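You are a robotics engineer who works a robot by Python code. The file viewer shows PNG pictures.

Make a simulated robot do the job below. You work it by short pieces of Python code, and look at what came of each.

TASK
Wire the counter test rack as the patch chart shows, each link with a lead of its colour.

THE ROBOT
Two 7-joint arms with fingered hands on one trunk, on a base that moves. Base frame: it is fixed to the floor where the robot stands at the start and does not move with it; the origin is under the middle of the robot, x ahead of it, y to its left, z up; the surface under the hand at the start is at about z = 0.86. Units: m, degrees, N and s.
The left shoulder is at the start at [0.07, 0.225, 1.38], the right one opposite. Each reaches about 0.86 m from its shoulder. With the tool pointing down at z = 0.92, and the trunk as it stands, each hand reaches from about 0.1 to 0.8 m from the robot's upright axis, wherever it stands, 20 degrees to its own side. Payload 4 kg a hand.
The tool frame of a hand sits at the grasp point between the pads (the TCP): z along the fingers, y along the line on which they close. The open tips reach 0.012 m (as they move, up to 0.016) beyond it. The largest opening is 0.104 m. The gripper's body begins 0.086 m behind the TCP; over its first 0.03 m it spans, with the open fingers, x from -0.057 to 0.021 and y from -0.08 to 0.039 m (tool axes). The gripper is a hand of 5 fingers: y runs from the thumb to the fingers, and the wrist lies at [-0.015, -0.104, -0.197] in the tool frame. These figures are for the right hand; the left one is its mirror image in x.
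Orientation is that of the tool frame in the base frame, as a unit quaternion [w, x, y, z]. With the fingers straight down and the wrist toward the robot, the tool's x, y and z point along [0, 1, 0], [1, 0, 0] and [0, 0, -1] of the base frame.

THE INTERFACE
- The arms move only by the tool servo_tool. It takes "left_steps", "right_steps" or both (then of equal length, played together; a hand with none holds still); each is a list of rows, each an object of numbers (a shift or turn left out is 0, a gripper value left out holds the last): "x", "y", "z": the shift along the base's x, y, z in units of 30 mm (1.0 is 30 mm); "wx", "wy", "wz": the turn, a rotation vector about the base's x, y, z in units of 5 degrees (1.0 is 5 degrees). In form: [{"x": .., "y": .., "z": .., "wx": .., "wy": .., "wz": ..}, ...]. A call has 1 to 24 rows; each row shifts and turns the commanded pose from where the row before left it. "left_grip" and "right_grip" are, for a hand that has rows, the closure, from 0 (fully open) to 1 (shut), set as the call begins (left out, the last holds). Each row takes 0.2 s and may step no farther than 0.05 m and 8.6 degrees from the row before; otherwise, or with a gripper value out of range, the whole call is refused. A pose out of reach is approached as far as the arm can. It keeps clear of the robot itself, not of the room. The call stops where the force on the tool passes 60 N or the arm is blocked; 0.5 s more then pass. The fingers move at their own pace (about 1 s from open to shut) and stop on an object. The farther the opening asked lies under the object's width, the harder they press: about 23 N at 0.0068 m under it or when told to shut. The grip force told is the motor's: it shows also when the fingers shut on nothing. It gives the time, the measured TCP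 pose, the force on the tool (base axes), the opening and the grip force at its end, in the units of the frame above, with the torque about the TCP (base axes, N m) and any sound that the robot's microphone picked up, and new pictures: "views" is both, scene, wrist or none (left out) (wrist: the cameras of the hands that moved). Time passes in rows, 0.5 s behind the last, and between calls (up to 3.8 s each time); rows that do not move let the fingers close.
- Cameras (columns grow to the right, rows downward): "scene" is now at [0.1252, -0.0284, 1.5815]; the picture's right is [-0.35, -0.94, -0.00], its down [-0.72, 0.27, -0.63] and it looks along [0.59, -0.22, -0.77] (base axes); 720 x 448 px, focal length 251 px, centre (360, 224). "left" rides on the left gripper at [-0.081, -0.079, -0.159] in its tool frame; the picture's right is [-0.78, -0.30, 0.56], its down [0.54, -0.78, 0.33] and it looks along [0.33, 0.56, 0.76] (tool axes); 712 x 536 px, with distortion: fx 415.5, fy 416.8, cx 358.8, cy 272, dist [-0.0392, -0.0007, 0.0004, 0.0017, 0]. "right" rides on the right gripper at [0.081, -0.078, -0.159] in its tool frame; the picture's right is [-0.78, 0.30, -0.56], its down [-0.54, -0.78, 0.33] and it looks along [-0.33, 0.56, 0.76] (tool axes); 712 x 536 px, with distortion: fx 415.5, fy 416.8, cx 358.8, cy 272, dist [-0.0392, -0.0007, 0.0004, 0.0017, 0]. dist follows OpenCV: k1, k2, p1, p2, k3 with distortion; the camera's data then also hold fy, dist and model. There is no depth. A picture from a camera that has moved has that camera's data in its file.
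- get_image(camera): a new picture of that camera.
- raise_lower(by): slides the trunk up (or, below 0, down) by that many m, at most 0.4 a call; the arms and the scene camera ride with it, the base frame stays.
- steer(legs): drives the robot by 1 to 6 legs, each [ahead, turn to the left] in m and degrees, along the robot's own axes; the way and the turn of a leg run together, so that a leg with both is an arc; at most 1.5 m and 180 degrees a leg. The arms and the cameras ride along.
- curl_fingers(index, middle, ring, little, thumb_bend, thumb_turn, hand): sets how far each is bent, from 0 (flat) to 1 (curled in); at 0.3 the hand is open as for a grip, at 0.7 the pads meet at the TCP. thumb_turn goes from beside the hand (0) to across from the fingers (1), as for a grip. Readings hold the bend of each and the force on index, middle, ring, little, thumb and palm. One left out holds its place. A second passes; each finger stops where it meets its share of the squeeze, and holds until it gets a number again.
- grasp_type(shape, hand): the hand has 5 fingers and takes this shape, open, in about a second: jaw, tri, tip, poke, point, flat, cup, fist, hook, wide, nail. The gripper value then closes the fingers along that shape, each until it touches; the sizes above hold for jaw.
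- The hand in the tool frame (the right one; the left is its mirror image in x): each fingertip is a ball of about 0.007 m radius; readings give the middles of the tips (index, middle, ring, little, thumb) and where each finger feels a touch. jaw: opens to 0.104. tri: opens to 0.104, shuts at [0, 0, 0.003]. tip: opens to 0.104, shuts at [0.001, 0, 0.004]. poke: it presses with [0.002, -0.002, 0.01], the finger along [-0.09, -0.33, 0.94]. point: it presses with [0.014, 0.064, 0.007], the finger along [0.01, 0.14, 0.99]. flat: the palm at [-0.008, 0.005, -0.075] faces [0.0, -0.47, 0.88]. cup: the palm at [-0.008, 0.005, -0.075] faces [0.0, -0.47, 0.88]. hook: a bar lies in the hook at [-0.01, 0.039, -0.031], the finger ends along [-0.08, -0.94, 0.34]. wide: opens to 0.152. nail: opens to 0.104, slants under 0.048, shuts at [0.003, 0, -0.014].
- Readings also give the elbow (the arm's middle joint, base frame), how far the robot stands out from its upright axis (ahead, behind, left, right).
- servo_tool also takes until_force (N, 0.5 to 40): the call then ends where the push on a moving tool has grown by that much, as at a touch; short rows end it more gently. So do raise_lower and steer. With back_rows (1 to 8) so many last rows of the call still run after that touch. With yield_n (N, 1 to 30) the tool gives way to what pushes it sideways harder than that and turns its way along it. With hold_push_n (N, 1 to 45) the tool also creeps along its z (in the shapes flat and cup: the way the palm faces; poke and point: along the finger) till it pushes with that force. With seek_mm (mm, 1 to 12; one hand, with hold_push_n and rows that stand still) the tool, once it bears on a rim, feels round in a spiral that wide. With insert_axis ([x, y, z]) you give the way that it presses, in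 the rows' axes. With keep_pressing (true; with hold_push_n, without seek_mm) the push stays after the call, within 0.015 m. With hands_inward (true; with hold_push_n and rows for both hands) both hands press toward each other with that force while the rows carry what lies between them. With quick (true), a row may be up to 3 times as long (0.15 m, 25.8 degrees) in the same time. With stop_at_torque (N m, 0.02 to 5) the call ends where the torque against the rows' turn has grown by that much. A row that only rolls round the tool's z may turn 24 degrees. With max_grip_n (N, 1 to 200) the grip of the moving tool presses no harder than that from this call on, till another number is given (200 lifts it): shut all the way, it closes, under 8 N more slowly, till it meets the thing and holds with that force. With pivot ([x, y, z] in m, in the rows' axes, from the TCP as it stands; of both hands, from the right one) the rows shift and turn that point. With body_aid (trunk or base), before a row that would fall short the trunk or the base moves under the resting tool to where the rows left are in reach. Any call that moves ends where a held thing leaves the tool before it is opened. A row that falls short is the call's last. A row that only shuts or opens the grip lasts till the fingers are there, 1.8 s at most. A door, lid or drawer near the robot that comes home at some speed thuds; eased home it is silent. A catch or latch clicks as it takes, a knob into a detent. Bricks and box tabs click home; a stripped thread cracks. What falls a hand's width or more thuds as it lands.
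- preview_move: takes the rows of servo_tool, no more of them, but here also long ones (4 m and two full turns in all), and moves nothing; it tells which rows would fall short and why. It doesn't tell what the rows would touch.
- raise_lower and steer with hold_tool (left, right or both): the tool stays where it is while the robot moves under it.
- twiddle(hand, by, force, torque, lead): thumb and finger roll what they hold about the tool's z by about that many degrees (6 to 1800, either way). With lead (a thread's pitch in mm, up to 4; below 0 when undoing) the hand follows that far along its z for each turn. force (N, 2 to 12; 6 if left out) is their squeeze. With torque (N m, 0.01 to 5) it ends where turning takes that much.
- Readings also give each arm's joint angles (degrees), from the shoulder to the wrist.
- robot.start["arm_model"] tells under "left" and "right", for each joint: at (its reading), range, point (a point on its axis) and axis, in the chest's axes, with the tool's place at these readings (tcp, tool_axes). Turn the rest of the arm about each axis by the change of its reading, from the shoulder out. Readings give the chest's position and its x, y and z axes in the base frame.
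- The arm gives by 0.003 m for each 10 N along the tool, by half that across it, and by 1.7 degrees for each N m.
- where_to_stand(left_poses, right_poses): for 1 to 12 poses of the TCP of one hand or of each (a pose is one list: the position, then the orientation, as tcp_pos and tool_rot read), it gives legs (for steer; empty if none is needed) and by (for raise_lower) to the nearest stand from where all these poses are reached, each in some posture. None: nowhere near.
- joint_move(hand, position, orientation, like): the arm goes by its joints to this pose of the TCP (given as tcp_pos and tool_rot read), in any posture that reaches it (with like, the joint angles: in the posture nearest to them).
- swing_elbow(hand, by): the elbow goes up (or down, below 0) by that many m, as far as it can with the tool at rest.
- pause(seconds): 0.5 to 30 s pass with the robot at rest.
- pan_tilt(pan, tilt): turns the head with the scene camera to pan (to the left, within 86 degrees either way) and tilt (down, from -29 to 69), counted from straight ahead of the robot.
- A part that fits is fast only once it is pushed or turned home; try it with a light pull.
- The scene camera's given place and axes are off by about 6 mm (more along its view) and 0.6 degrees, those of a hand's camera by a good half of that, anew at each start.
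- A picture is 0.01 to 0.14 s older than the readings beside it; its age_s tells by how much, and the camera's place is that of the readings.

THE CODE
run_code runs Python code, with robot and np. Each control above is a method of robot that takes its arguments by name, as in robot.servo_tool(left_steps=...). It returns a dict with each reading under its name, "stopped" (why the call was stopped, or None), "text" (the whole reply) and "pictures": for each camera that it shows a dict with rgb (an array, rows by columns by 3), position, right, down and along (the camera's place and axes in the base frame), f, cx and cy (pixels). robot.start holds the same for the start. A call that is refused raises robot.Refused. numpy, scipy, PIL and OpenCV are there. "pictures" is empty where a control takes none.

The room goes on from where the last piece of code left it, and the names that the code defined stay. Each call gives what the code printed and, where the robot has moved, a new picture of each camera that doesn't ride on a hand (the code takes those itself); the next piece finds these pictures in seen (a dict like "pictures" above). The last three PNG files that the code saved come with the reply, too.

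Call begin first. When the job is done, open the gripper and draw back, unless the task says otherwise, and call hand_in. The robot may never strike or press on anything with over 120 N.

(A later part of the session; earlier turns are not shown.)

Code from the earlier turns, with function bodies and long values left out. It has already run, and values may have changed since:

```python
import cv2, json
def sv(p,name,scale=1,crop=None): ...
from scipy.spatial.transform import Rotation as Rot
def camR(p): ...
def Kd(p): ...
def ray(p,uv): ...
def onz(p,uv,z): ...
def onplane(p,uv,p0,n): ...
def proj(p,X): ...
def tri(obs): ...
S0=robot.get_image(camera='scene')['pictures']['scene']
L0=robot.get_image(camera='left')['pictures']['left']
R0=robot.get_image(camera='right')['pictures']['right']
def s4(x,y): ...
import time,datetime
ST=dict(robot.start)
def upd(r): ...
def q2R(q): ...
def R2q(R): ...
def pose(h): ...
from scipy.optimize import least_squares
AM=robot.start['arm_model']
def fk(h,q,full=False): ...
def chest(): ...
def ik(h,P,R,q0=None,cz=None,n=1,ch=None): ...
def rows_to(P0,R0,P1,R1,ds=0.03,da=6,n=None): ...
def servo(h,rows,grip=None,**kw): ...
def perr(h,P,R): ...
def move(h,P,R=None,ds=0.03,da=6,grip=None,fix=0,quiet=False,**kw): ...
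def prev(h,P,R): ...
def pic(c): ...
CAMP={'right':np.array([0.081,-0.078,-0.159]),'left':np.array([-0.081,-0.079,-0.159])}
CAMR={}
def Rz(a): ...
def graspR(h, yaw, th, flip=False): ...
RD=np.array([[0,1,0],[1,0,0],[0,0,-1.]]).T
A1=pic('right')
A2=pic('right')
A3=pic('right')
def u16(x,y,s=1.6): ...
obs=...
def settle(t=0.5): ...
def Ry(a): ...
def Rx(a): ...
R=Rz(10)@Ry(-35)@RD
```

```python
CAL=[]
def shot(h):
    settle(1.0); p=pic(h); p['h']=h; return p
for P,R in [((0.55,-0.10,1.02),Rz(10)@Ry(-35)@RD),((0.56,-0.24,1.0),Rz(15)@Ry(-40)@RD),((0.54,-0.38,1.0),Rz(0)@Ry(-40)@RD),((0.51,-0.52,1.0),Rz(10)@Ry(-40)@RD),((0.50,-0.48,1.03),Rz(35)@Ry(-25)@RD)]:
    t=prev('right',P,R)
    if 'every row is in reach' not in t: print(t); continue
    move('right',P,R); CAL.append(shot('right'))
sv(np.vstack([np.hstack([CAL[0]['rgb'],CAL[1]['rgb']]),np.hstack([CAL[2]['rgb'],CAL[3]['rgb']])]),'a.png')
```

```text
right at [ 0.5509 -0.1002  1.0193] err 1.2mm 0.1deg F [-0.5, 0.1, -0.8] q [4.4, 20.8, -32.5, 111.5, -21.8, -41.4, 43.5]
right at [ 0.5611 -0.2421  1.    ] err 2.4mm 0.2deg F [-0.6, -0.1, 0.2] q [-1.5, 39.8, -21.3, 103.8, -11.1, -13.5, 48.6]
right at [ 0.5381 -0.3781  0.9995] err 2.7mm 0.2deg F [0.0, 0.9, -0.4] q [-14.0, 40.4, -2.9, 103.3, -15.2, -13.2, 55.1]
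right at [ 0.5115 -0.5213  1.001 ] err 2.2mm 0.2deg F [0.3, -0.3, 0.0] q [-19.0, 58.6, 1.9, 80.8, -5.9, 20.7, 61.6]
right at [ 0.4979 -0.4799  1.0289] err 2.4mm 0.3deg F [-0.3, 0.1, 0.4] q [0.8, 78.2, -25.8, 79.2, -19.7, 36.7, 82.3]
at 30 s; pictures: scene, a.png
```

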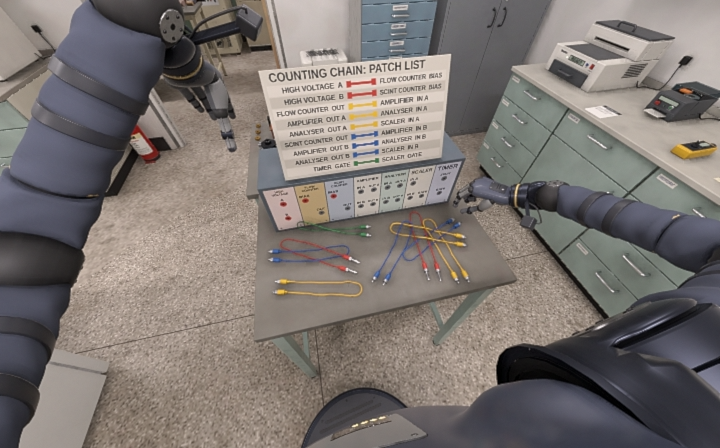

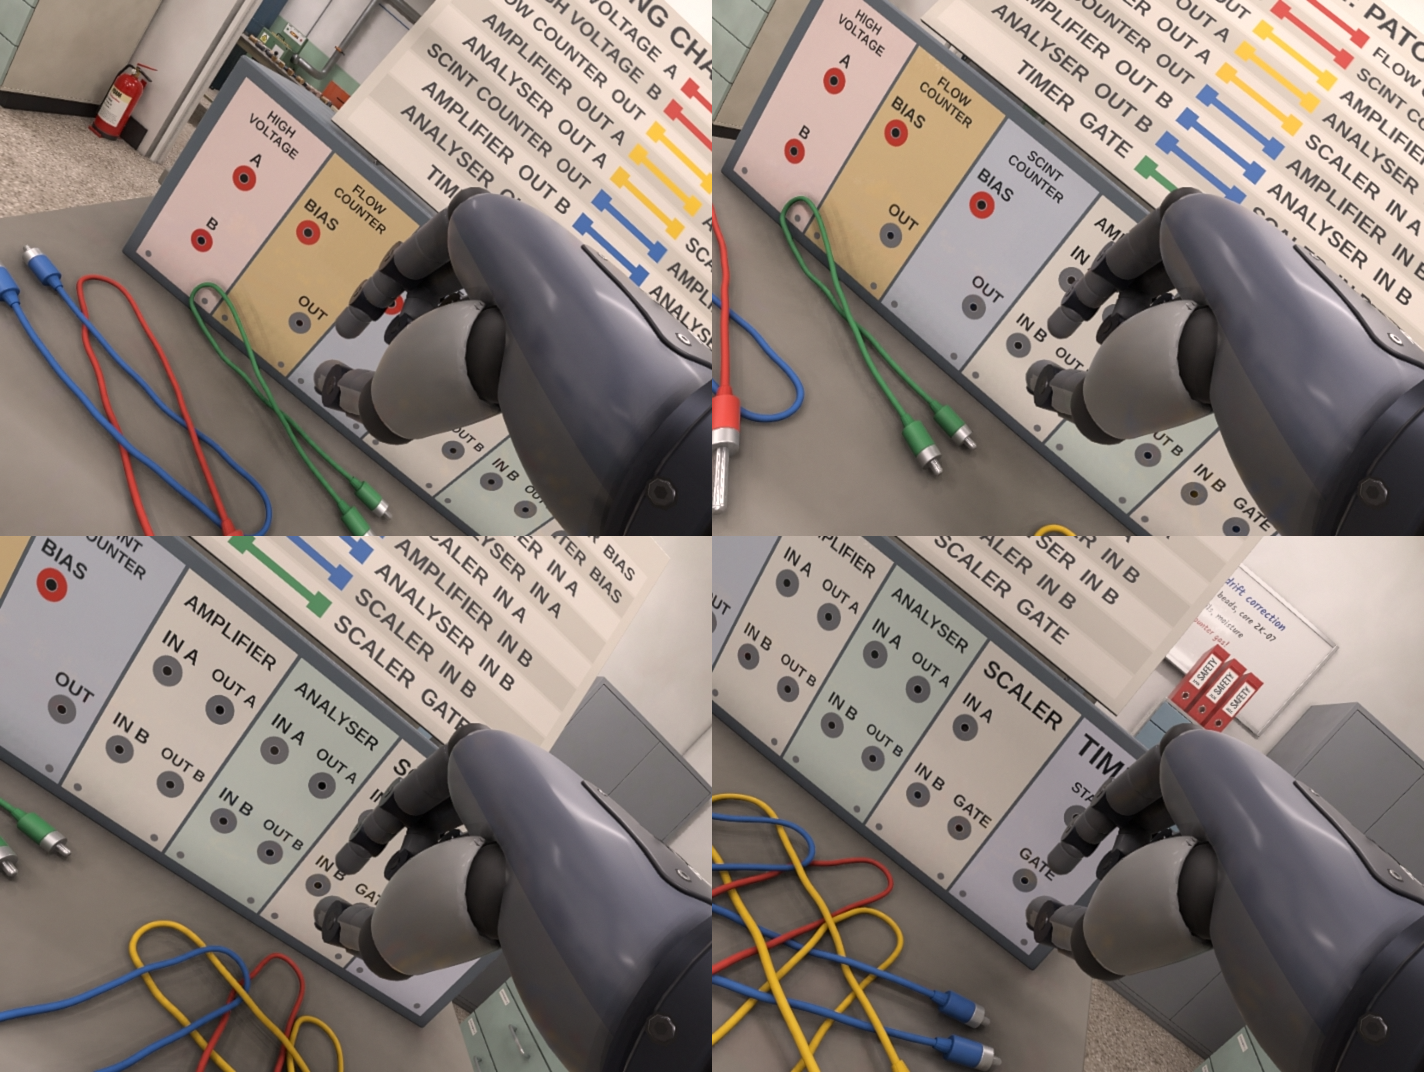

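```python
for P,R in [((0.52,-0.40,1.02),Rz(-45)@Ry(-20)@RD),((0.55,-0.30,1.0),graspR('right',-30,50)@np.eye(3))]:
    print(prev('right',P,R))
for P,R in [((0.52,-0.40,1.02),Rz(45)@Ry(-30)@RD),((0.52,-0.30,1.0),graspR('right',-20,50,True))]:
    print(prev('right',P,R))
PAN=dict(O=np.array([0.6808,-0.327,0.9276]),yaw=-7.5)
def panax(yaw=None):
    y=PAN['yaw'] if yaw is None else yaw
    return Rz(y)@np.array([1.,0,0]),Rz(y)@np.array([0,-1.,0]),np.array([0,0,1.])
SOCK={'HVA':(-.3425,.07),'HVB':(-.3425,0),'FB':(-.273,.07),'FO':(-.230,0),'SB':(-.182,.07),'SO':(-.139,0),'AmIA':(-.091,.07),'AmOA':(-.048,.07),'AmIB':(-.091,0),'AmOB':(-.048,0),
'AnIA':(0,.07),'AnOA':(.043,.07),'AnIB':(0,0),'AnOB':(.043,0),'ScIA':(.091,.07),'ScIB':(.091,0),'ScG':(.134,0),'TS':(.2035,.07),'TG':(.2035,0)}
def sockP(k):
    n,u,w=panax(); return PAN['O']+u*SOCK[k][0]+w*SOCK[k][1]
def rect(p,C,ex,ey,hw,hh,res):
    xs=np.arange(-hw,hw+res/2,res); ys=np.arange(-hh,hh+res/2,res)
    X,Y=np.meshgrid(xs,ys); W=C+X[...,None]*ex+Y[...,None]*ey
    Xc=(W.reshape(-1,3)-p['position'])@camR(p); K,d=Kd(p)
    zz=np.maximum(Xc[:,2],1e-4); x=Xc[:,0]/zz;y=Xc[:,1]/zz; r2=x*x+y*y; k=1+d[0]*r2+d[1]*r2*r2
    xd=x*k+2*d[2]*x*y+d[3]*(r2+2*x*x); yd=y*k+d[2]*(r2+2*y*y)+2*d[3]*x*y
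    U=K[0,0]*xd+K[0,2]; V=K[1,1]*yd+K[1,2]; bad=(Xc[:,2]<0.01)|(r2>4); U[bad]=-10;V[bad]=-10
    return cv2.remap(p['rgb'],U.reshape(X.shape).astype('f4'),V.reshape(X.shape).astype('f4'),cv2.INTER_CUBIC)
n,u,w=panax()
ims=[rect(p,PAN['O']-0.07*u+0.04*w,u,-w,0.33,0.07,0.0005) for p in CAL]
for im in ims:
    for k,(a,b) in SOCK.items(): cv2.circle(im,(int((a+0.07+0.33)/0.0005),int((0.07-(b-0.04))/0.0005)),20,(0,255,0),1)
sv(np.vstack(ims),'a.png')
```

```text
every row is in reach
right fingertips at the last pose, as now bent (base frame): [[0.532, -0.409, 1.021], [0.501, -0.393, 1.063], [0.486, -0.4, 1.07], [0.476, -0.405, 1.075], [0.512, -0.391, 1.012]]
every row is in reach
right fingertips at the last pose, as now bent (base frame): [[0.547, -0.313, 0.998], [0.521, -0.278, 1.031], [0.507, -0.267, 1.026], [0.497, -0.26, 1.024], [0.56, -0.288, 0.998]]
every row is in reach
right fingertips at the last pose, as now bent (base frame): [[0.53, -0.39, 1.023], [0.509, -0.426, 1.059], [0.515, -0.442, 1.064], [0.52, -0.452, 1.069], [0.513, -0.408, 1.01]]
every row is in reach
right fingertips at the last pose, as now bent (base frame): [[0.528, -0.289, 0.996], [0.498, -0.296, 1.042], [0.504, -0.301, 1.058], [0.508, -0.304, 1.07], [0.518, -0.315, 0.998]]
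at 30 s; pictures: scene, a.png
```

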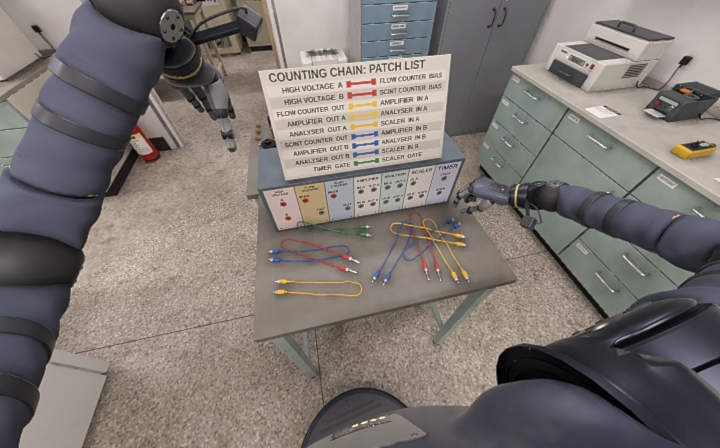

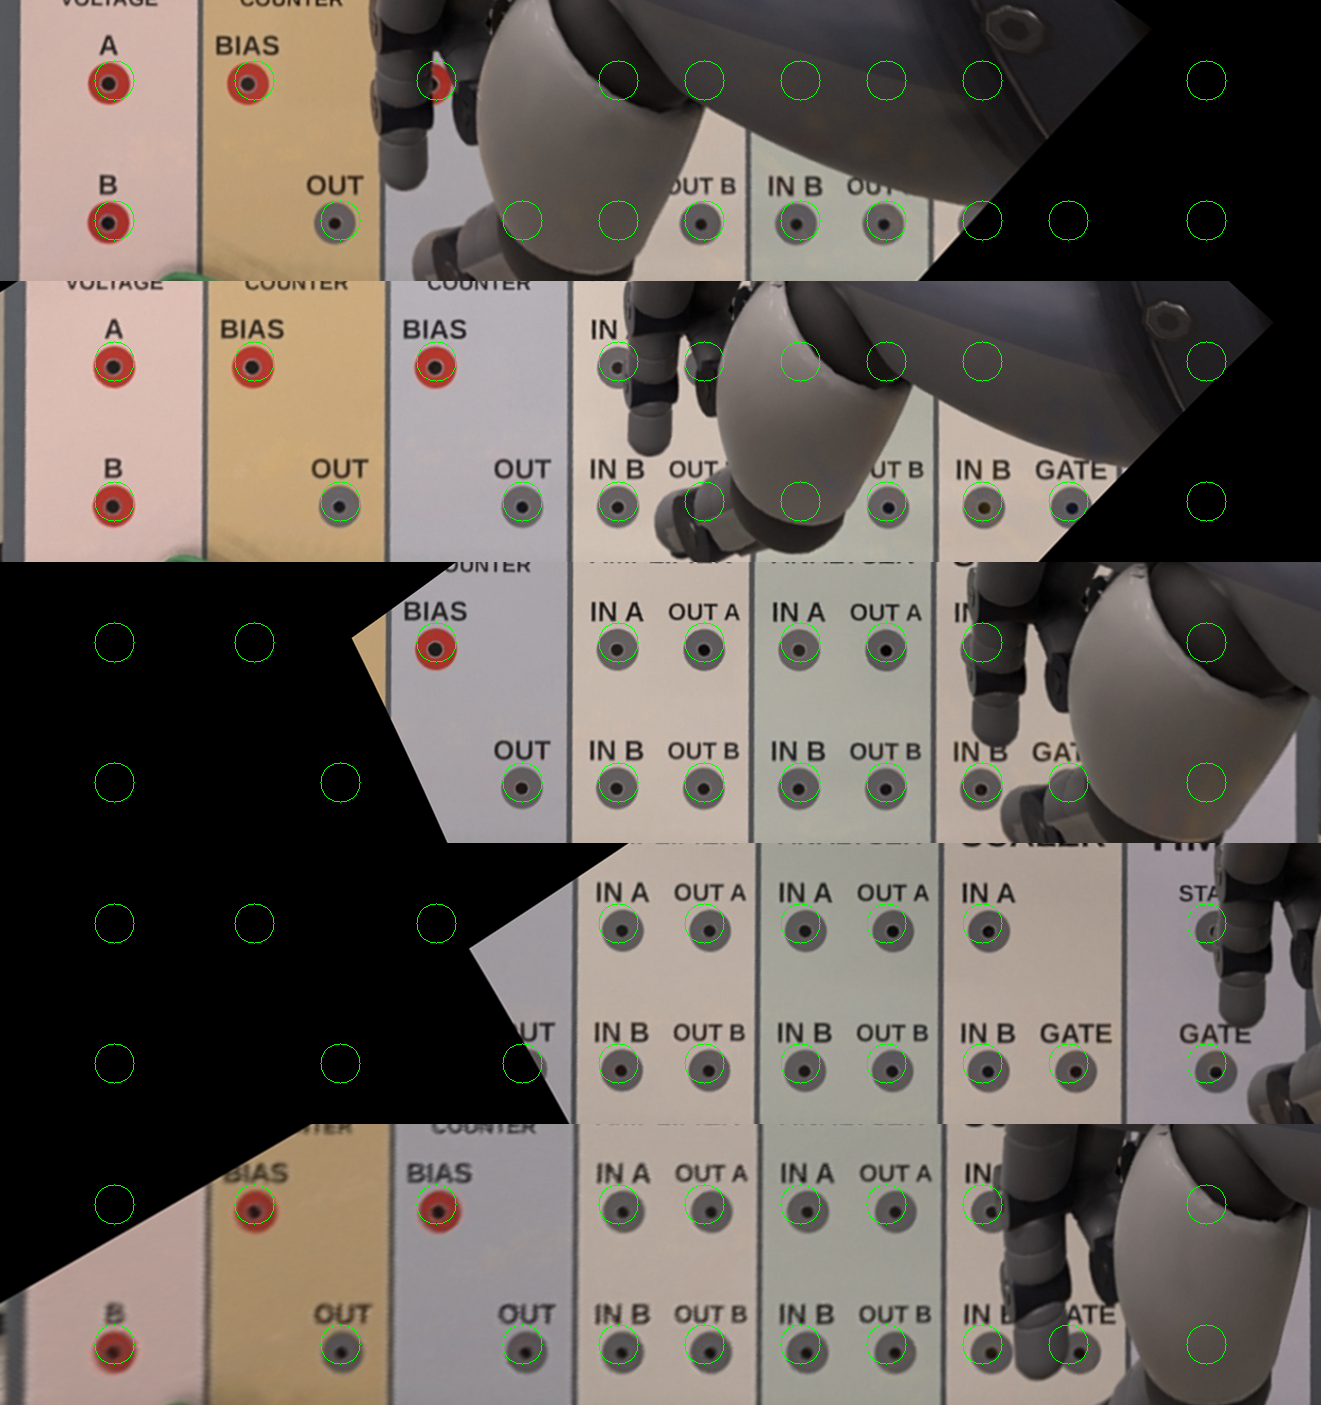

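```python
for P,R in [((0.52,-0.30,1.0),graspR('right',-10,50,True)),((0.58,-0.20,1.0),graspR('right',-35,50,True)),((0.52,-0.40,1.02),Rz(-45)@Ry(-20)@RD),((0.52,-0.30,1.0),graspR('right',-10,50))]:
    t=prev('right',P,R)
    if 'every row is in reach' not in t: print(t); continue
    move('right',P,R); CAL.append(shot('right'))
print(len(CAL))
from scipy.ndimage import map_coordinates,gaussian_filter
def detsock(p,k,sr=0.006):
    n,u,w=panax(); C=sockP(k); res=0.00025
    uv=proj(p,C)
    if np.dot(C-p['position'],p['along'])<0.03 or not(12<uv[0]<p['rgb'].shape[1]-12 and 12<uv[1]<p['rgb'].shape[0]-12): return None
    im=rect(p,C,u,-w,0.021,0.021,res).astype(float); g=im[...,1]; c0=(g.shape[0]-1)/2
    g=gaussian_filter(g,1.5)
    ang=np.linspace(0,2*np.pi,48,endpoint=False); ca,sa=np.cos(ang),np.sin(ang)
    def prof(x,y,r):
        a=map_coordinates(g,[y+(r+4)*sa,x+(r+4)*ca],order=1); b=map_coordinates(g,[y+(r-4)*sa,x+(r-4)*ca],order=1); return (a-b)/(a+b+10)
    best=max(((np.mean(np.sort(prof(c0+dx,c0+dy,41))[:36]),dx,dy) for dx in range(-int(sr/res),int(sr/res)+1,2) for dy in range(-int(sr/res),int(sr/res)+1,2)))
    x,y=c0+best[1],c0+best[2]
    rr=np.arange(33,50,0.25)
    V=np.array([map_coordinates(g,[y+r*sa,x+r*ca],order=1) for r in rr]); D=np.gradient(V,axis=0); D=gaussian_filter(D,(3,0))
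    re=rr[np.argmax(D,0)]; px=x+re*ca; py=y+re*sa
    s=least_squares(lambda q:np.hypot(px-q[0],py-q[1])-q[2],[x,y,41],loss='soft_l1',f_scale=0.5)
    good=np.mean(np.abs(s.fun)<1.5)
    if best[0]<0.06 or good<0.8 or abs(s.x[2]-41.5)>3: return None
    X=C+u*(s.x[0]-c0)*res-w*(s.x[1]-c0)*res
    return proj(p,X),s.x[2]*res,X
for i,p in enumerate(CAL):
    p['det']={k:d for k in SOCK for d in [detsock(p,k)] if d is not None}
    print(i,list(p['det']),np.mean([d[1] for d in p['det'].values()]),np.mean([d[2]-sockP(k) for k,d in p['det'].items()],0)*1000)
sv(np.vstack([np.hstack([CAL[5]['rgb'],CAL[6]['rgb']]),np.hstack([CAL[7]['rgb'],CAL[-1]['rgb']])]),'a.png')
```

```text
right at [ 0.5222 -0.3009  1.0002] err 2.4mm 0.5deg F [0.4, -0.5, 1.2] q [29.8, 70.5, -58.6, 106.0, -103.9, 18.2, 112.0]
right at [ 0.5802 -0.2017  1.0023] err 2.9mm 0.8deg F [-0.1, -0.9, 0.0] q [31.2, 43.9, -53.1, 105.9, -163.8, 49.1, 171.7]
right hand would fall short: row 1, 2, 3, 4, 5, 6, 7, 8 (row 1: joint 5, 7 at its end (1 is at the shoulder); short by 0.025 m and 13.0 degrees; another posture of the arm reaches the last pose; with body_aid the robot looks for a place from which the rows are in reach)
right fingertips at the last pose, as now bent (base frame): [[0.528, -0.408, 1.019], [0.498, -0.391, 1.062], [0.483, -0.398, 1.068], [0.473, -0.403, 1.074], [0.509, -0.389, 1.011]]
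right hand would fall short: row 1, 2, 3, 4, 5, 6, 7, 8 (row 1: joint 5, 7 at its end (1 is at the shoulder); short by 0.014 m and 20.0 degrees; another posture of the arm reaches the last pose; with body_aid the robot looks for a place from which the rows are in reach)
right fingertips at the last pose, as now bent (base frame): [[0.519, -0.312, 0.996], [0.483, -0.289, 1.029], [0.466, -0.282, 1.026], [0.454, -0.279, 1.023], [0.523, -0.284, 0.996]]
7
0 ['HVA', 'HVB', 'FB', 'FO', 'AmOB', 'AnIB', 'AnOB'] 0.010400267161344085 [ 0.342   2.5979 -1.6018]
1 ['HVA', 'HVB', 'FB', 'FO', 'SB', 'SO', 'AmIB', 'AnOB', 'ScIB'] 0.010408564337251493 [ 0.024   0.1822 -2.8294]
2 ['SB', 'SO', 'AmIA', 'AmOA', 'AmIB', 'AmOB', 'AnIA', 'AnOA', 'AnIB', 'AnOB', 'ScIB'] 0.010371959227878409 [ 0.0557  0.4233 -3.4374]
3 ['AmIA', 'AmOA', 'AmIB', 'AmOB', 'AnIA', 'AnOA', 'AnIB', 'AnOB', 'ScIA', 'ScIB', 'ScG', 'TG'] 0.010454212758046567 [-0.3836 -2.9135 -3.8304]
4 ['HVB', 'FB', 'FO', 'SB', 'SO', 'AmIA', 'AmOA', 'AmIB', 'AmOB', 'AnIA', 'AnOA', 'AnIB', 'AnOB', 'ScIB'] 0.010445321114718116 [-0.3584 -2.7222 -3.8969]
5 ['HVA', 'HVB', 'FO'] 0.010263692409121908 [-1.0077 -7.6544 -6.5793]
6 ['HVA', 'HVB', 'FB', 'FO', 'SO', 'AmIB', 'AmOB', 'AnIB'] 0.010419052477441824 [-0.6187 -4.6996 -4.8412]
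Traceback (most recent call last):
  File "code9", line 29, in <module>
    sv(np.vstack([np.hstack([CAL[5]['rgb'],CAL[6]['rgb']]),np.hstack([CAL[7]['rgb'],CAL[-1]['rgb']])]),'a.png')
                                                                      ~~~^^^
IndexError: list index out of range
at 37 s; pictures: scene
```

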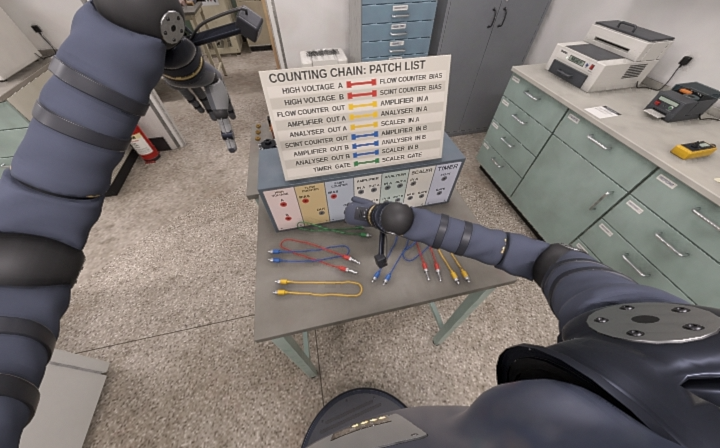

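```python
sv(np.hstack([CAL[5]['rgb'],CAL[6]['rgb']]),'a.png')
for p in CAL:
    P,R=p['tool']; print(R.T@(p['position']-P), Rot.from_matrix((R.T@camR(p))@CAMR['right'].T).as_rotvec(degrees=True))
def layout(q):
    m,d,hh=q
    mod={'HVA':(0,0,1),'HVB':(0,0,0),'FB':(1,-1,1),'FO':(1,1,0),'SB':(2,-1,1),'SO':(2,1,0),'AmIA':(3,-1,1),'AmOA':(3,1,1),'AmIB':(3,-1,0),'AmOB':(3,1,0),
     'AnIA':(4,-1,1),'AnOA':(4,1,1),'AnIB':(4,-1,0),'AnOB':(4,1,0),'ScIA':(5,-1,1),'ScIB':(5,-1,0),'ScG':(5,1,0),'TS':(6,0,1),'TG':(6,0,0)}
    return {k:((a-4)*m+(b+1)*d,c*hh) for k,(a,b,c) in mod.items()}
def corr(p,c):
    # c: 3 shift (camera axes, m) + 3 rotvec (camera axes)
    R=camR(p); q=dict(p); q['position']=np.array(p['position'])+R@c[:3]; R2=R@Rot.from_rotvec(c[3:6]).as_matrix()
    q['right'],q['down'],q['along']=R2.T; return q
def ba(views,verbose=True):
    def f(x):
        lay=layout(x[10:13]); n,u,w=panax(x[9]); out=[]
        for p in views:
            q=corr(p,x[:6]); ks=list(p['det'])
            X=np.array([x[6:9]+u*lay[k][0]+w*lay[k][1] for k in ks])
            out.append((np.atleast_2d(proj(q,X))-np.array([p['det'][k][0] for k in ks])).ravel())
        return out
    x0=np.r_[np.zeros(6),PAN['O'],PAN['yaw'],0.091,0.0215,0.07]
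    s=least_squares(lambda x:np.r_[np.concatenate(f(x)),x[:3]/0.004*1.0,x[3:6]/0.007*1.0],x0,x_scale=np.r_[[1e-3]*9,.1,1e-3,1e-3,1e-3])
    if verbose:
        print(s.x[:3]*1000,np.degrees(s.x[3:6]),s.x[6:])
        for o in f(s.x): o=o.reshape(-1,2); print(o.mean(0),o.std(0))
    return s.x
x=ba(CAL)
```

```text
[ 0.0822 -0.0788 -0.1591] [ 0.0729 -0.0727 -0.2215]
[ 0.0815 -0.0778 -0.1575] [ 0.0617 -0.0705 -0.1746]
[ 0.0831 -0.0775 -0.1564] [ 0.1578 -0.1165 -0.0641]
[ 0.0807 -0.0791 -0.1585] [ 0.1548 -0.0846 -0.0395]
[ 0.0798 -0.0789 -0.1584] [ 0.07   -0.0661 -0.1266]
[ 0.0819 -0.0777 -0.1581] [ 0.057  -0.0715  0.0416]
[ 0.0804 -0.0794 -0.1589] [ 0.0697 -0.1029 -0.1764]
[4.4804 0.5951 3.9285] [-0.0338  0.2378  0.1269] [ 0.6879 -0.3337  0.9249 -7.9549  0.0926  0.0221  0.0704]
[-0.6533  0.2304] [0.2077 0.2506]
[-0.3434  0.2052] [0.2596 0.2476]
[0.857  0.0503] [0.4072 0.1828]
[-0.4074 -0.2225] [0.2656 0.1875]
[ 0.3008 -0.1586] [0.1291 0.1582]
[0.5059 0.9747] [0.089  0.1302]
[-0.2231 -0.1654] [0.0801 0.1822]
at 37 s; pictures: a.png
```

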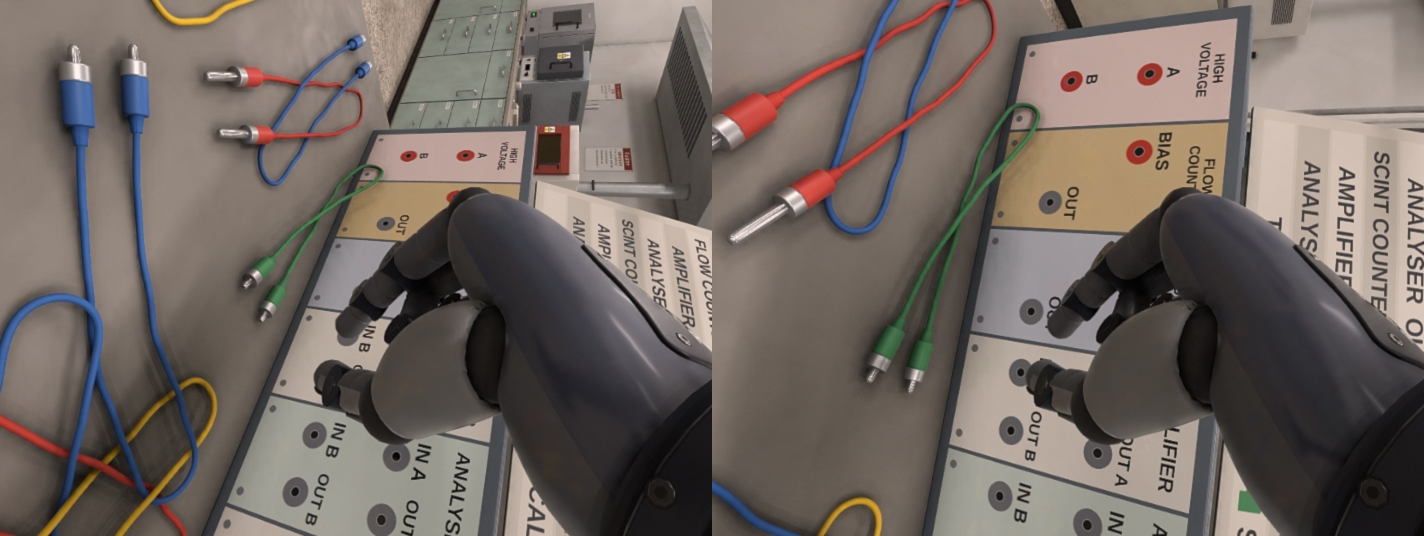

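```python
PAN=dict(O=x[6:9].copy(),yaw=x[9]); SOCK=layout(x[10:13]); CORR={'right':x[:6].copy(),'left':np.zeros(6),'scene':np.zeros(6)}
for it in range(2):
    for p in CAL:
        q=corr(p,CORR['right'])
        p['det']={k:d for k in SOCK for d in [detsock(q,k,0.003)] if d is not None}
    x=ba(CAL,it==1); PAN=dict(O=x[6:9].copy(),yaw=x[9]); SOCK=layout(x[10:13]); CORR['right']=x[:6].copy()
print([len(p['det']) for p in CAL])
CP=np.mean([p['tool'][1].T@(p['position']-p['tool'][0]) for p in CAL],0); CR=Rot.from_matrix([p['tool'][1].T@camR(p) for p in CAL]).mean().as_matrix()
V2=[]
for p in CAL:
    q=dict(p); P,R=p['tool']; q['position']=P+R@CP; q['right'],q['down'],q['along']=(R@CR).T; V2.append(q)
ba(V2); print(CP,CR.T)
for i in range(3):
    settle(); p=pic('right'); print(pose('right')[0],p['position'],ST['right_joint angles'],ST['robot x, y, heading'],ST['chest position'])
```

```text
[4.2261 0.8053 3.3798] [-0.061   0.2406  0.0891] [ 0.6873 -0.3336  0.9246 -8.0138  0.0926  0.0221  0.0703]
[-0.6861  0.2798] [0.2236 0.2829]
[-0.2922  0.22  ] [0.2161 0.2588]
[0.9895 0.1727] [0.3086 0.1034]
[-0.4405 -0.2595] [0.2376 0.1199]
[ 0.1389 -0.2598] [0.2899 0.1461]
[0.6298 0.8534] [0.278  0.2504]
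[-0.5627 -0.6534] [0.1775 0.3923]
[7, 9, 11, 12, 14, 7, 8]
[2.8516 1.5292 2.4279] [-0.0384  0.4232  0.0216] [ 0.6848 -0.334   0.9249 -7.9365  0.0922  0.022   0.0701]
[-0.1961  0.3981] [0.1927 0.1049]
[ 0.0539 -0.4825] [0.0871 0.3258]
[ 0.0453 -0.3346] [0.0374 0.0414]
[-0.2265  0.3671] [0.2588 0.2841]
[0.3631 0.0994] [0.0567 0.1051]
[ 0.1111 -0.5499] [0.0631 0.266 ]
[-0.1766  0.489 ] [0.1658 0.3006]
[ 0.0814 -0.0785 -0.1581] [[-0.776   0.2956 -0.5572]
 [-0.5345 -0.7772  0.3321]
 [-0.3349  0.5555  0.7611]]
[ 0.5811 -0.2     1.0021] [ 0.4017 -0.1738  1.074 ] [31.2, 44.1, -53.1, 106.0, -163.5, 48.9, 171.6] [0.0056, -0.0019, 0.1] [0.0008, 0.0005, 1.38]
[ 0.5811 -0.2     1.0021] [ 0.4016 -0.1738  1.074 ] [31.2, 44.1, -53.1, 106.0, -163.5, 48.9, 171.6] [0.0056, -0.0019, 0.1] [0.0007, 0.0005, 1.38]
[ 0.5811 -0.2     1.0021] [ 0.4016 -0.1738  1.074 ] [31.2, 44.1, -53.1, 106.0, -163.5, 48.9, 171.6] [0.0056, -0.0019, 0.1] [0.0007, 0.0005, 1.38]
at 38 s; pictures: scene
```

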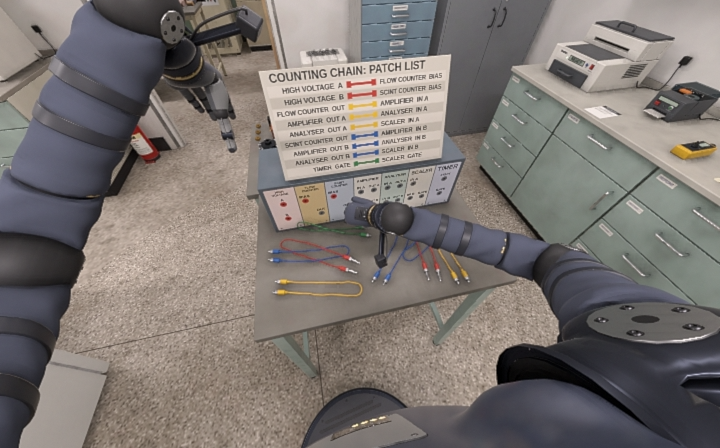

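```python
def ba2(views,x0=None,verbose=True,prior=1.0):
    lay=layout((0.092,0.022,0.07))
    def f(x):
        n,u,w=panax(x[9]); out=[]
        for p in views:
            q=corr(p,x[:6]); ks=list(p['det'])
            X=np.array([x[6:9]+u*lay[k][0]+w*lay[k][1] for k in ks])
            out.append((np.atleast_2d(proj(q,X))-np.array([p['det'][k][0] for k in ks])).ravel())
        return out
    x0=np.r_[np.zeros(6),PAN['O'],PAN['yaw']]
    s=least_squares(lambda x:np.r_[np.concatenate(f(x)),x[:3]/0.004*prior,x[3:6]/0.007*prior],x0,x_scale=np.r_[[1e-3]*9,.1])
    if verbose:
        print(s.x[:3]*1000,np.degrees(s.x[3:6]),s.x[6:])
        for o in f(s.x): o=o.reshape(-1,2); print(o.mean(0),o.std(0))
    return s.x
x=ba2(V2); PAN=dict(O=x[6:9].copy(),yaw=x[9]); SOCK=layout((0.092,0.022,0.07))
MOUNT={'right':(CP+CR@x[:3],CR@Rot.from_rotvec(x[3:6]).as_matrix()),'left':(np.array([-0.081,-0.079,-0.159]),CAMR['left'])}
print(MOUNT['right'])
def fixp(p,h):
    P,R=p['tool']; q=dict(p); q['h']=h; q['position']=P+R@MOUNT[h][0]; q['right'],q['down'],q['along']=(R@MOUNT[h][1]).T; return q
def shot(h,t=0.7):
    settle(t); p=pic(h); return fixp(p,h)
A1,A2,A3=[fixp(p,'right') for p in (A1,A2,A3)]
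ZT=0.86
def top(p,C,hw,hh,res=0.0005,z=0.8665,grid=0.05):
    # image up = +x (panel frame not used), right = -y
    im=rect(p,np.array([C[0],C[1],z]),np.array([0,-1.,0]),np.array([-1.,0,0]),hw,hh,res).copy()
    if grid:
        for gx in np.arange(np.ceil((C[0]-hh)/grid)*grid,C[0]+hh,grid):
            v=int(round((C[0]+hh-gx)/res)); cv2.putText(im,'%.2f'%gx,(2,v+4),0,0.4,(255,255,255),1)
            for gy in np.arange(np.ceil((C[1]-hw)/grid)*grid,C[1]+hw,grid):
                uu=int(round((C[1]+hw-gy)/res)); cv2.drawMarker(im,(uu,v),(255,255,255),cv2.MARKER_CROSS,5,1)
        for gy in np.arange(np.ceil((C[1]-hw)/grid)*grid,C[1]+hw,grid):
            cv2.putText(im,'%.2f'%gy,(int(round((C[1]+hw-gy)/res))-15,12),0,0.4,(255,255,255),1)
    return im
sv(top(A1,(0.5,-0.4),0.24,0.2),'a.png'); sv(top(A3,(0.57,-0.07),0.24,0.2),'b.png')
sv(A1,'c.png',4,(80,130,380,380))
```

```text
[2.6775 1.6593 2.7381] [-0.0234  0.4191 -0.0014] [ 0.6849 -0.3339  0.9248 -7.833 ]
[0.0263 0.7865] [0.1108 0.2813]
[ 0.1105 -0.3239] [0.1778 0.4386]
[-0.0107 -0.4   ] [0.1013 0.1093]
[-0.3497  0.1302] [0.1998 0.1868]
[0.3912 0.0563] [0.0468 0.0744]
[ 0.149  -0.6317] [0.0384 0.2929]
[-0.2411  0.5739] [0.1316 0.258 ]
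(array([ 0.0775, -0.0774, -0.157 ]), array([[-0.7735, -0.5344, -0.3407],
       [ 0.2916, -0.7774,  0.5573],
       [-0.5627,  0.3317,  0.7572]]))
at 38 s; pictures: a.png, b.png, c.png
```

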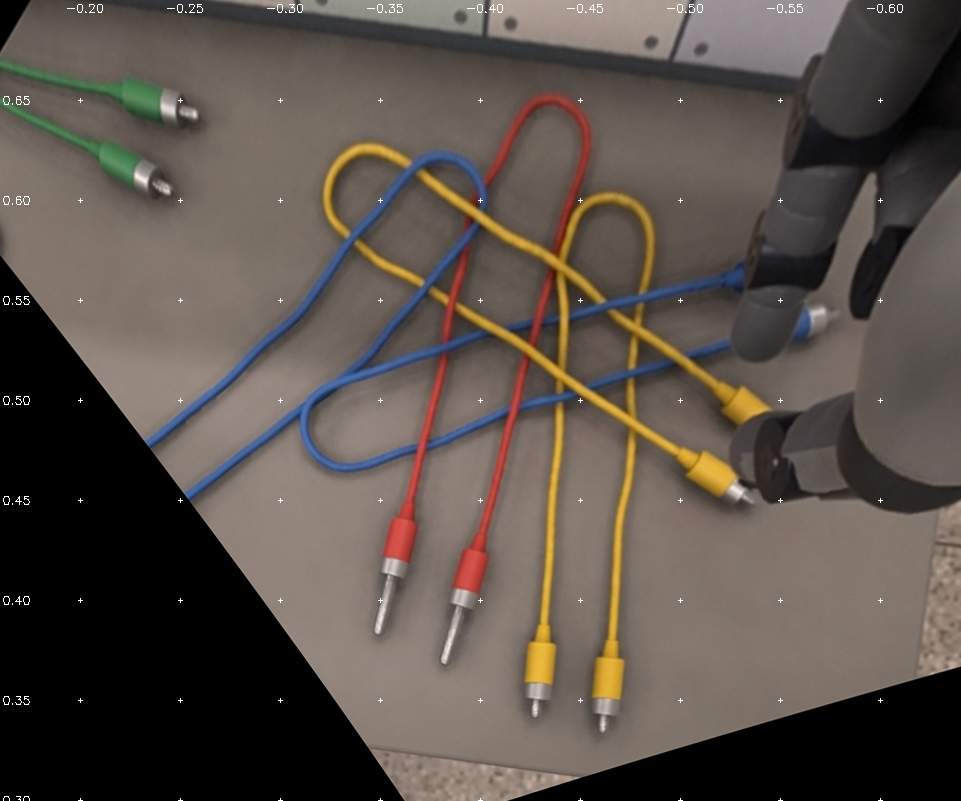

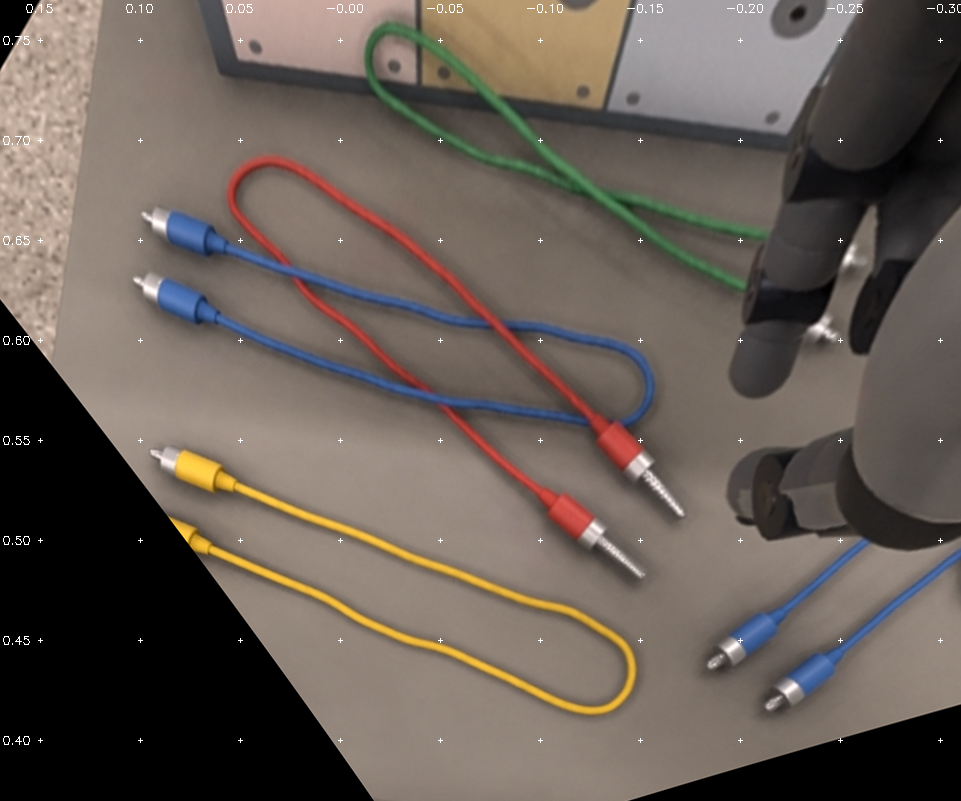

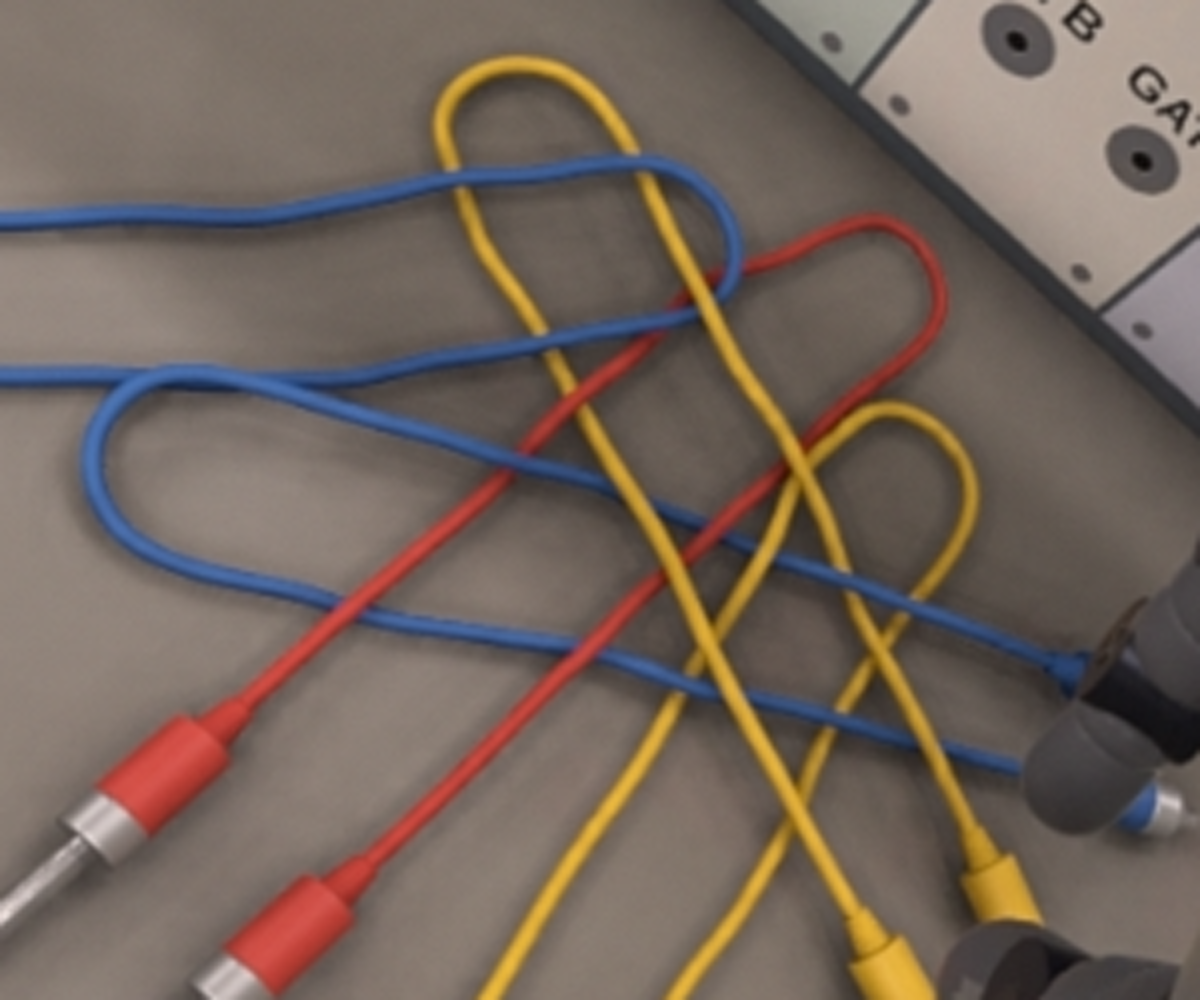

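```python
PL={'Y1a':(0.535,0.072,72),'B1a':(0.655,0.076,72),'R1a':(0.548,-0.14,-140),'Ga':(0.651,-0.231,-105),'B2a':(0.454,-0.207,127),'R2a':(0.43,-0.36,168),'Y2b':(0.361,-0.464,177),'Y3b':(0.497,-0.532,-120),'B3b':(0.535,-0.555,-72)}
def Rroll(yaw,a): return Rot.from_rotvec(Rz(yaw)@np.array([1.,0,0])*np.radians(a)).as_matrix()
def feas(h,P,R,ch,n=4):
    best=None
    for q7 in (120,0,-120)[:n]:
        e,q=ik(h,np.array(P),R,q0=[30,40,-30,90,0,-70,q7],ch=ch)[0]
        if e<0.1 and q[5]<0: return q
    return None
n,u,w=panax()
t0=time.time()
for d,lat,cz in [(0.62,-0.07,1.3)]:
    c=PAN['O']+u*lat-n*d; c[2]=cz; ch=(c,Rz(PAN['yaw'])); print(d,lat,cz,c)
    for h in ['right','left']:
        for k in ['HVB','FO','AmIB','AnIB','ScIB','TG']:
            q=feas(h,sockP(k)-0.02*n,graspR(h,PAN['yaw'],55),ch); print(h,k,None if q is None else np.round(q))
        for k,v in PL.items():
            q=feas(h,(v[0],v[1],0.87),graspR(h,v[2],55),ch); print(h,k,None if q is None else np.round(q))
print(time.time()-t0)
print(onz(S0,(360,390),0.3),onz(S0,(360,390),0.2),onz(S0,(318,376),0.0),onz(S0,(435,344),0.0))
```

```text
0.62 -0.07 1.3 [ 0.0802 -0.18    1.3   ]
right HVB None
right FO None
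right AmIB [  47.  -12.  -65.   58.  -10. -107.  154.]
right AnIB [  40.    1.  -57.   76.  -16. -109.  145.]
right ScIB [  34.   13.  -50.   87.  -16. -105.  139.]
right TG [ 27.  25. -39.  94. -14. -97. 131.]
right Y1a [ 32. -19. -82.  66. -15. -63. 114.]
right B1a None
right R1a None
right Ga None
right B2a [ 22.  31. -55. 103.  65. -50.   9.]
right R2a [ 31.  35. -49.  84.  95. -86. -45.]
right Y2b [ 20.  45. -36.  89.  94. -98. -58.]
right Y3b [  64.   22.  -94.   47.   91. -112. -118.]
right B3b [  26.  -13.    7.   69.  -62. -112.  154.]
left HVB [ 27.  25. -39.  94. -14. -97. 131.]
left FO [  34.   13.  -50.   87.  -16. -105.  139.]
left AmIB [  45.   -5.  -64.   67.  -11. -109.  151.]
left AnIB [  61.  -20.  -90.   43.   21. -102.  168.]
left ScIB None
left TG None
left Y1a [  64.   32. -100.   81.   76. -112. -123.]
left B1a [  47.  -16.   37.   41.  -79. -106.  169.]
left R1a [ 23.  36. -40.  89.  85. -58. -14.]
left Ga [ 36.  29. -58.  84.  46. -35.  49.]
left B2a [  46.    2.  -61.   56.   80. -112.  -72.]
left R2a [ 48.  -0. -71.  59.  95. -74. -38.]
left Y2b [ 41. -11. -71.  59.  82. -64. -23.]
left Y3b [ 41. -11. -75.  62.  26. -37.  64.]
left B3b None
8.933536529541016
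[ 0.2456 -0.0737  0.3   ] [ 0.255  -0.0773  0.2   ] [0.4143 0.1069 0.    ] [ 0.3299 -0.5744  0.    ]
at 38 s; pictures: none, as the robot has not moved
```

```python
def insR(h,th,roll,yaw=None):
    yaw=PAN['yaw'] if yaw is None else yaw
    return Rroll(yaw,roll if h=='right' else -roll)@graspR(h,yaw,th)
for d,lat,cz in [(0.62,-0.07,1.3),(0.60,-0.07,1.2)]:
    c=PAN['O']+u*lat-n*d; c[2]=cz; ch=(c,Rz(PAN['yaw'])); print(d,lat,cz,c)
    for roll in [20,35]:
        for k in ['HVB','FO','SO','AnIB','TG','SB','ScIA']:
            q=feas('right',sockP(k)-0.02*n,insR('right',55,roll),ch); print(roll,k,None if q is None else np.round(q))
print(insR('right',55,30)@np.array([-0.015,-0.104,-0.197]))
```

```text
0.62 -0.07 1.3 [ 0.0802 -0.18    1.3   ]
20 HVB None
20 FO None
20 SO [ 43. -13. -56.  64.  -6. -99. 158.]
20 AnIB [  35.    6.  -47.   87.   -6. -101.  148.]
20 TG [ 24.  29. -29.  98.   5. -90. 134.]
20 SB [  51.  -19.  -56.   61.   -3. -105.  158.]
20 ScIA [  36.   18.  -39.  101.    2. -107.  139.]
35 HVB None
35 FO [ 47. -20. -57.  53.   2. -86. 168.]
35 SO [ 35. -10. -45.  74.  -7. -92. 155.]
35 AnIB [ 30.   9. -40.  92.   4. -93. 149.]
35 TG [ 21.  30. -21.  98.  20. -83. 133.]
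35 SB [ 41. -18. -43.  72.  -8. -99. 154.]
35 ScIA [  30.   18.  -28.  104.   11. -101.  139.]
0.6 -0.07 1.2 [ 0.1    -0.1827  1.2   ]
20 HVB None
20 FO None
20 SO [  39.  -20.  -42.   78.  -24. -112.  141.]
20 AnIB [  59.   18.  -69.   99.   26. -112.  169.]
20 TG [  30.   30.  -25.  111.   10. -107.  130.]
20 SB [ 100.  -13. -108.   71.   76.  -92. -169.]
20 ScIA [  68.   34.  -67.  110.   39. -112.  166.]
35 HVB None
35 FO [  50.  -20.  -53.   69.    3. -103.  165.]
35 SO [  39.  -12.  -43.   87.   -5. -108.  152.]
35 AnIB [  36.    8.  -37.  105.    7. -110.  147.]
35 TG [  27.   33.  -17.  110.   25. -100.  133.]
35 SB [  83.   -2.  -85.   81.   54.  -97. -169.]
35 ScIA [  48.   29.  -39.  112.   32. -112.  154.]
[-0.1222  0.0306  0.1843]
at 38 s; pictures: none, as the robot has not moved
```

```python
move('right',(0.48,-0.28,1.15),pose('right')[1])
r=upd(robot.joint_move(hand='right',position=[0.40,-0.28,1.17],orientation=R2q(RD),like=[10,40,-20,120,30,-90,30])); print(r['stopped'],pose('right')[0],ST['right_joint angles'])
upd(robot.grasp_type(shape='tip',hand='left'))
move('left',(0.40,0.28,1.17),RD,grip=0.88)
ims=[]
for pan in (-80,80):
    r=upd(robot.pan_tilt(pan=pan,tilt=50)); ims.append(r['pictures']['scene']['rgb'])
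r=upd(robot.pan_tilt(pan=0,tilt=55))
sv(np.hstack(ims),'a.png'); print(ST['stands out'])
```

```text
right at [ 0.4773 -0.2796  1.1504] err 2.8mm 1.3deg F [0.5, 0.3, -0.1] q [5.8, 52.0, -6.9, 136.9, -142.6, 69.9, 153.7]
None [ 0.4003 -0.2814  1.1702] [17.5, 72.2, -14.4, 143.8, 52.2, -84.9, 54.8]
left at [0.4012 0.2797 1.1701] err 1.2mm 0.2deg F [0.6, 0.2, -0.5] q [42.7, 81.9, -43.7, 143.9, 53.8, -75.9, 62.2]
[0.443, 0.27, 0.62, 0.614]
at 55 s; pictures: scene, a.png
```

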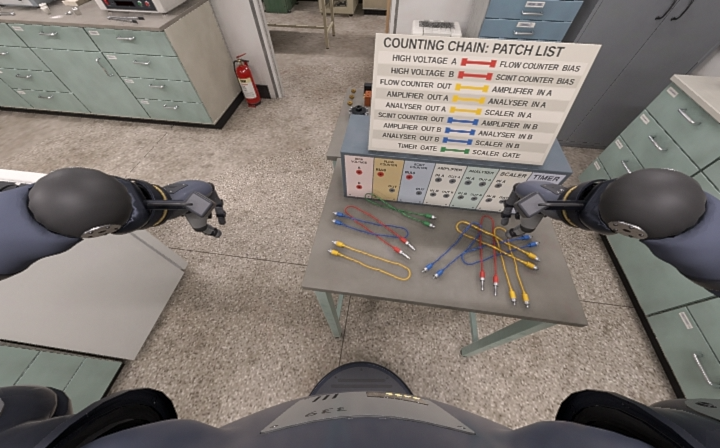

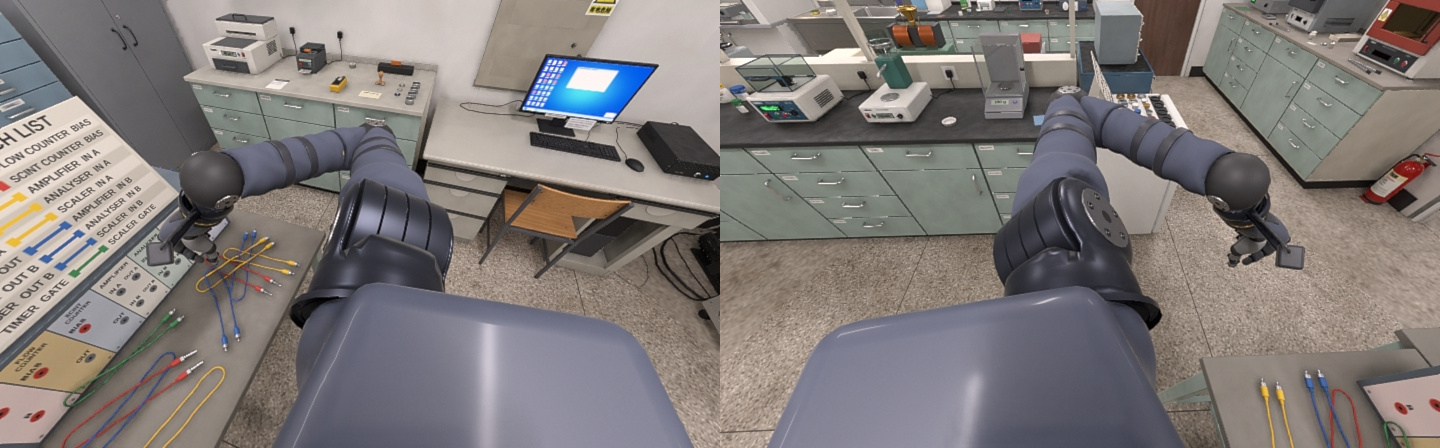

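```python
r=upd(robot.steer(legs=[[-0.2,0],[0,-33],[0.325,0],[0,25.1]])); print(r['stopped'],r['robot x, y, heading'],r['chest position'])
r=upd(robot.raise_lower(by=-0.07)); print(r['stopped'],r['chest position'],pose('right')[0],pose('left')[0])
```

```text
None [0.0757, -0.1751, -7.2] [0.0771, -0.1737, 1.3804]
None [0.077, -0.1746, 1.3103] [ 0.4401 -0.5025  1.1   ] [0.5089 0.0522 1.1006]
at 63 s; pictures: scene
```

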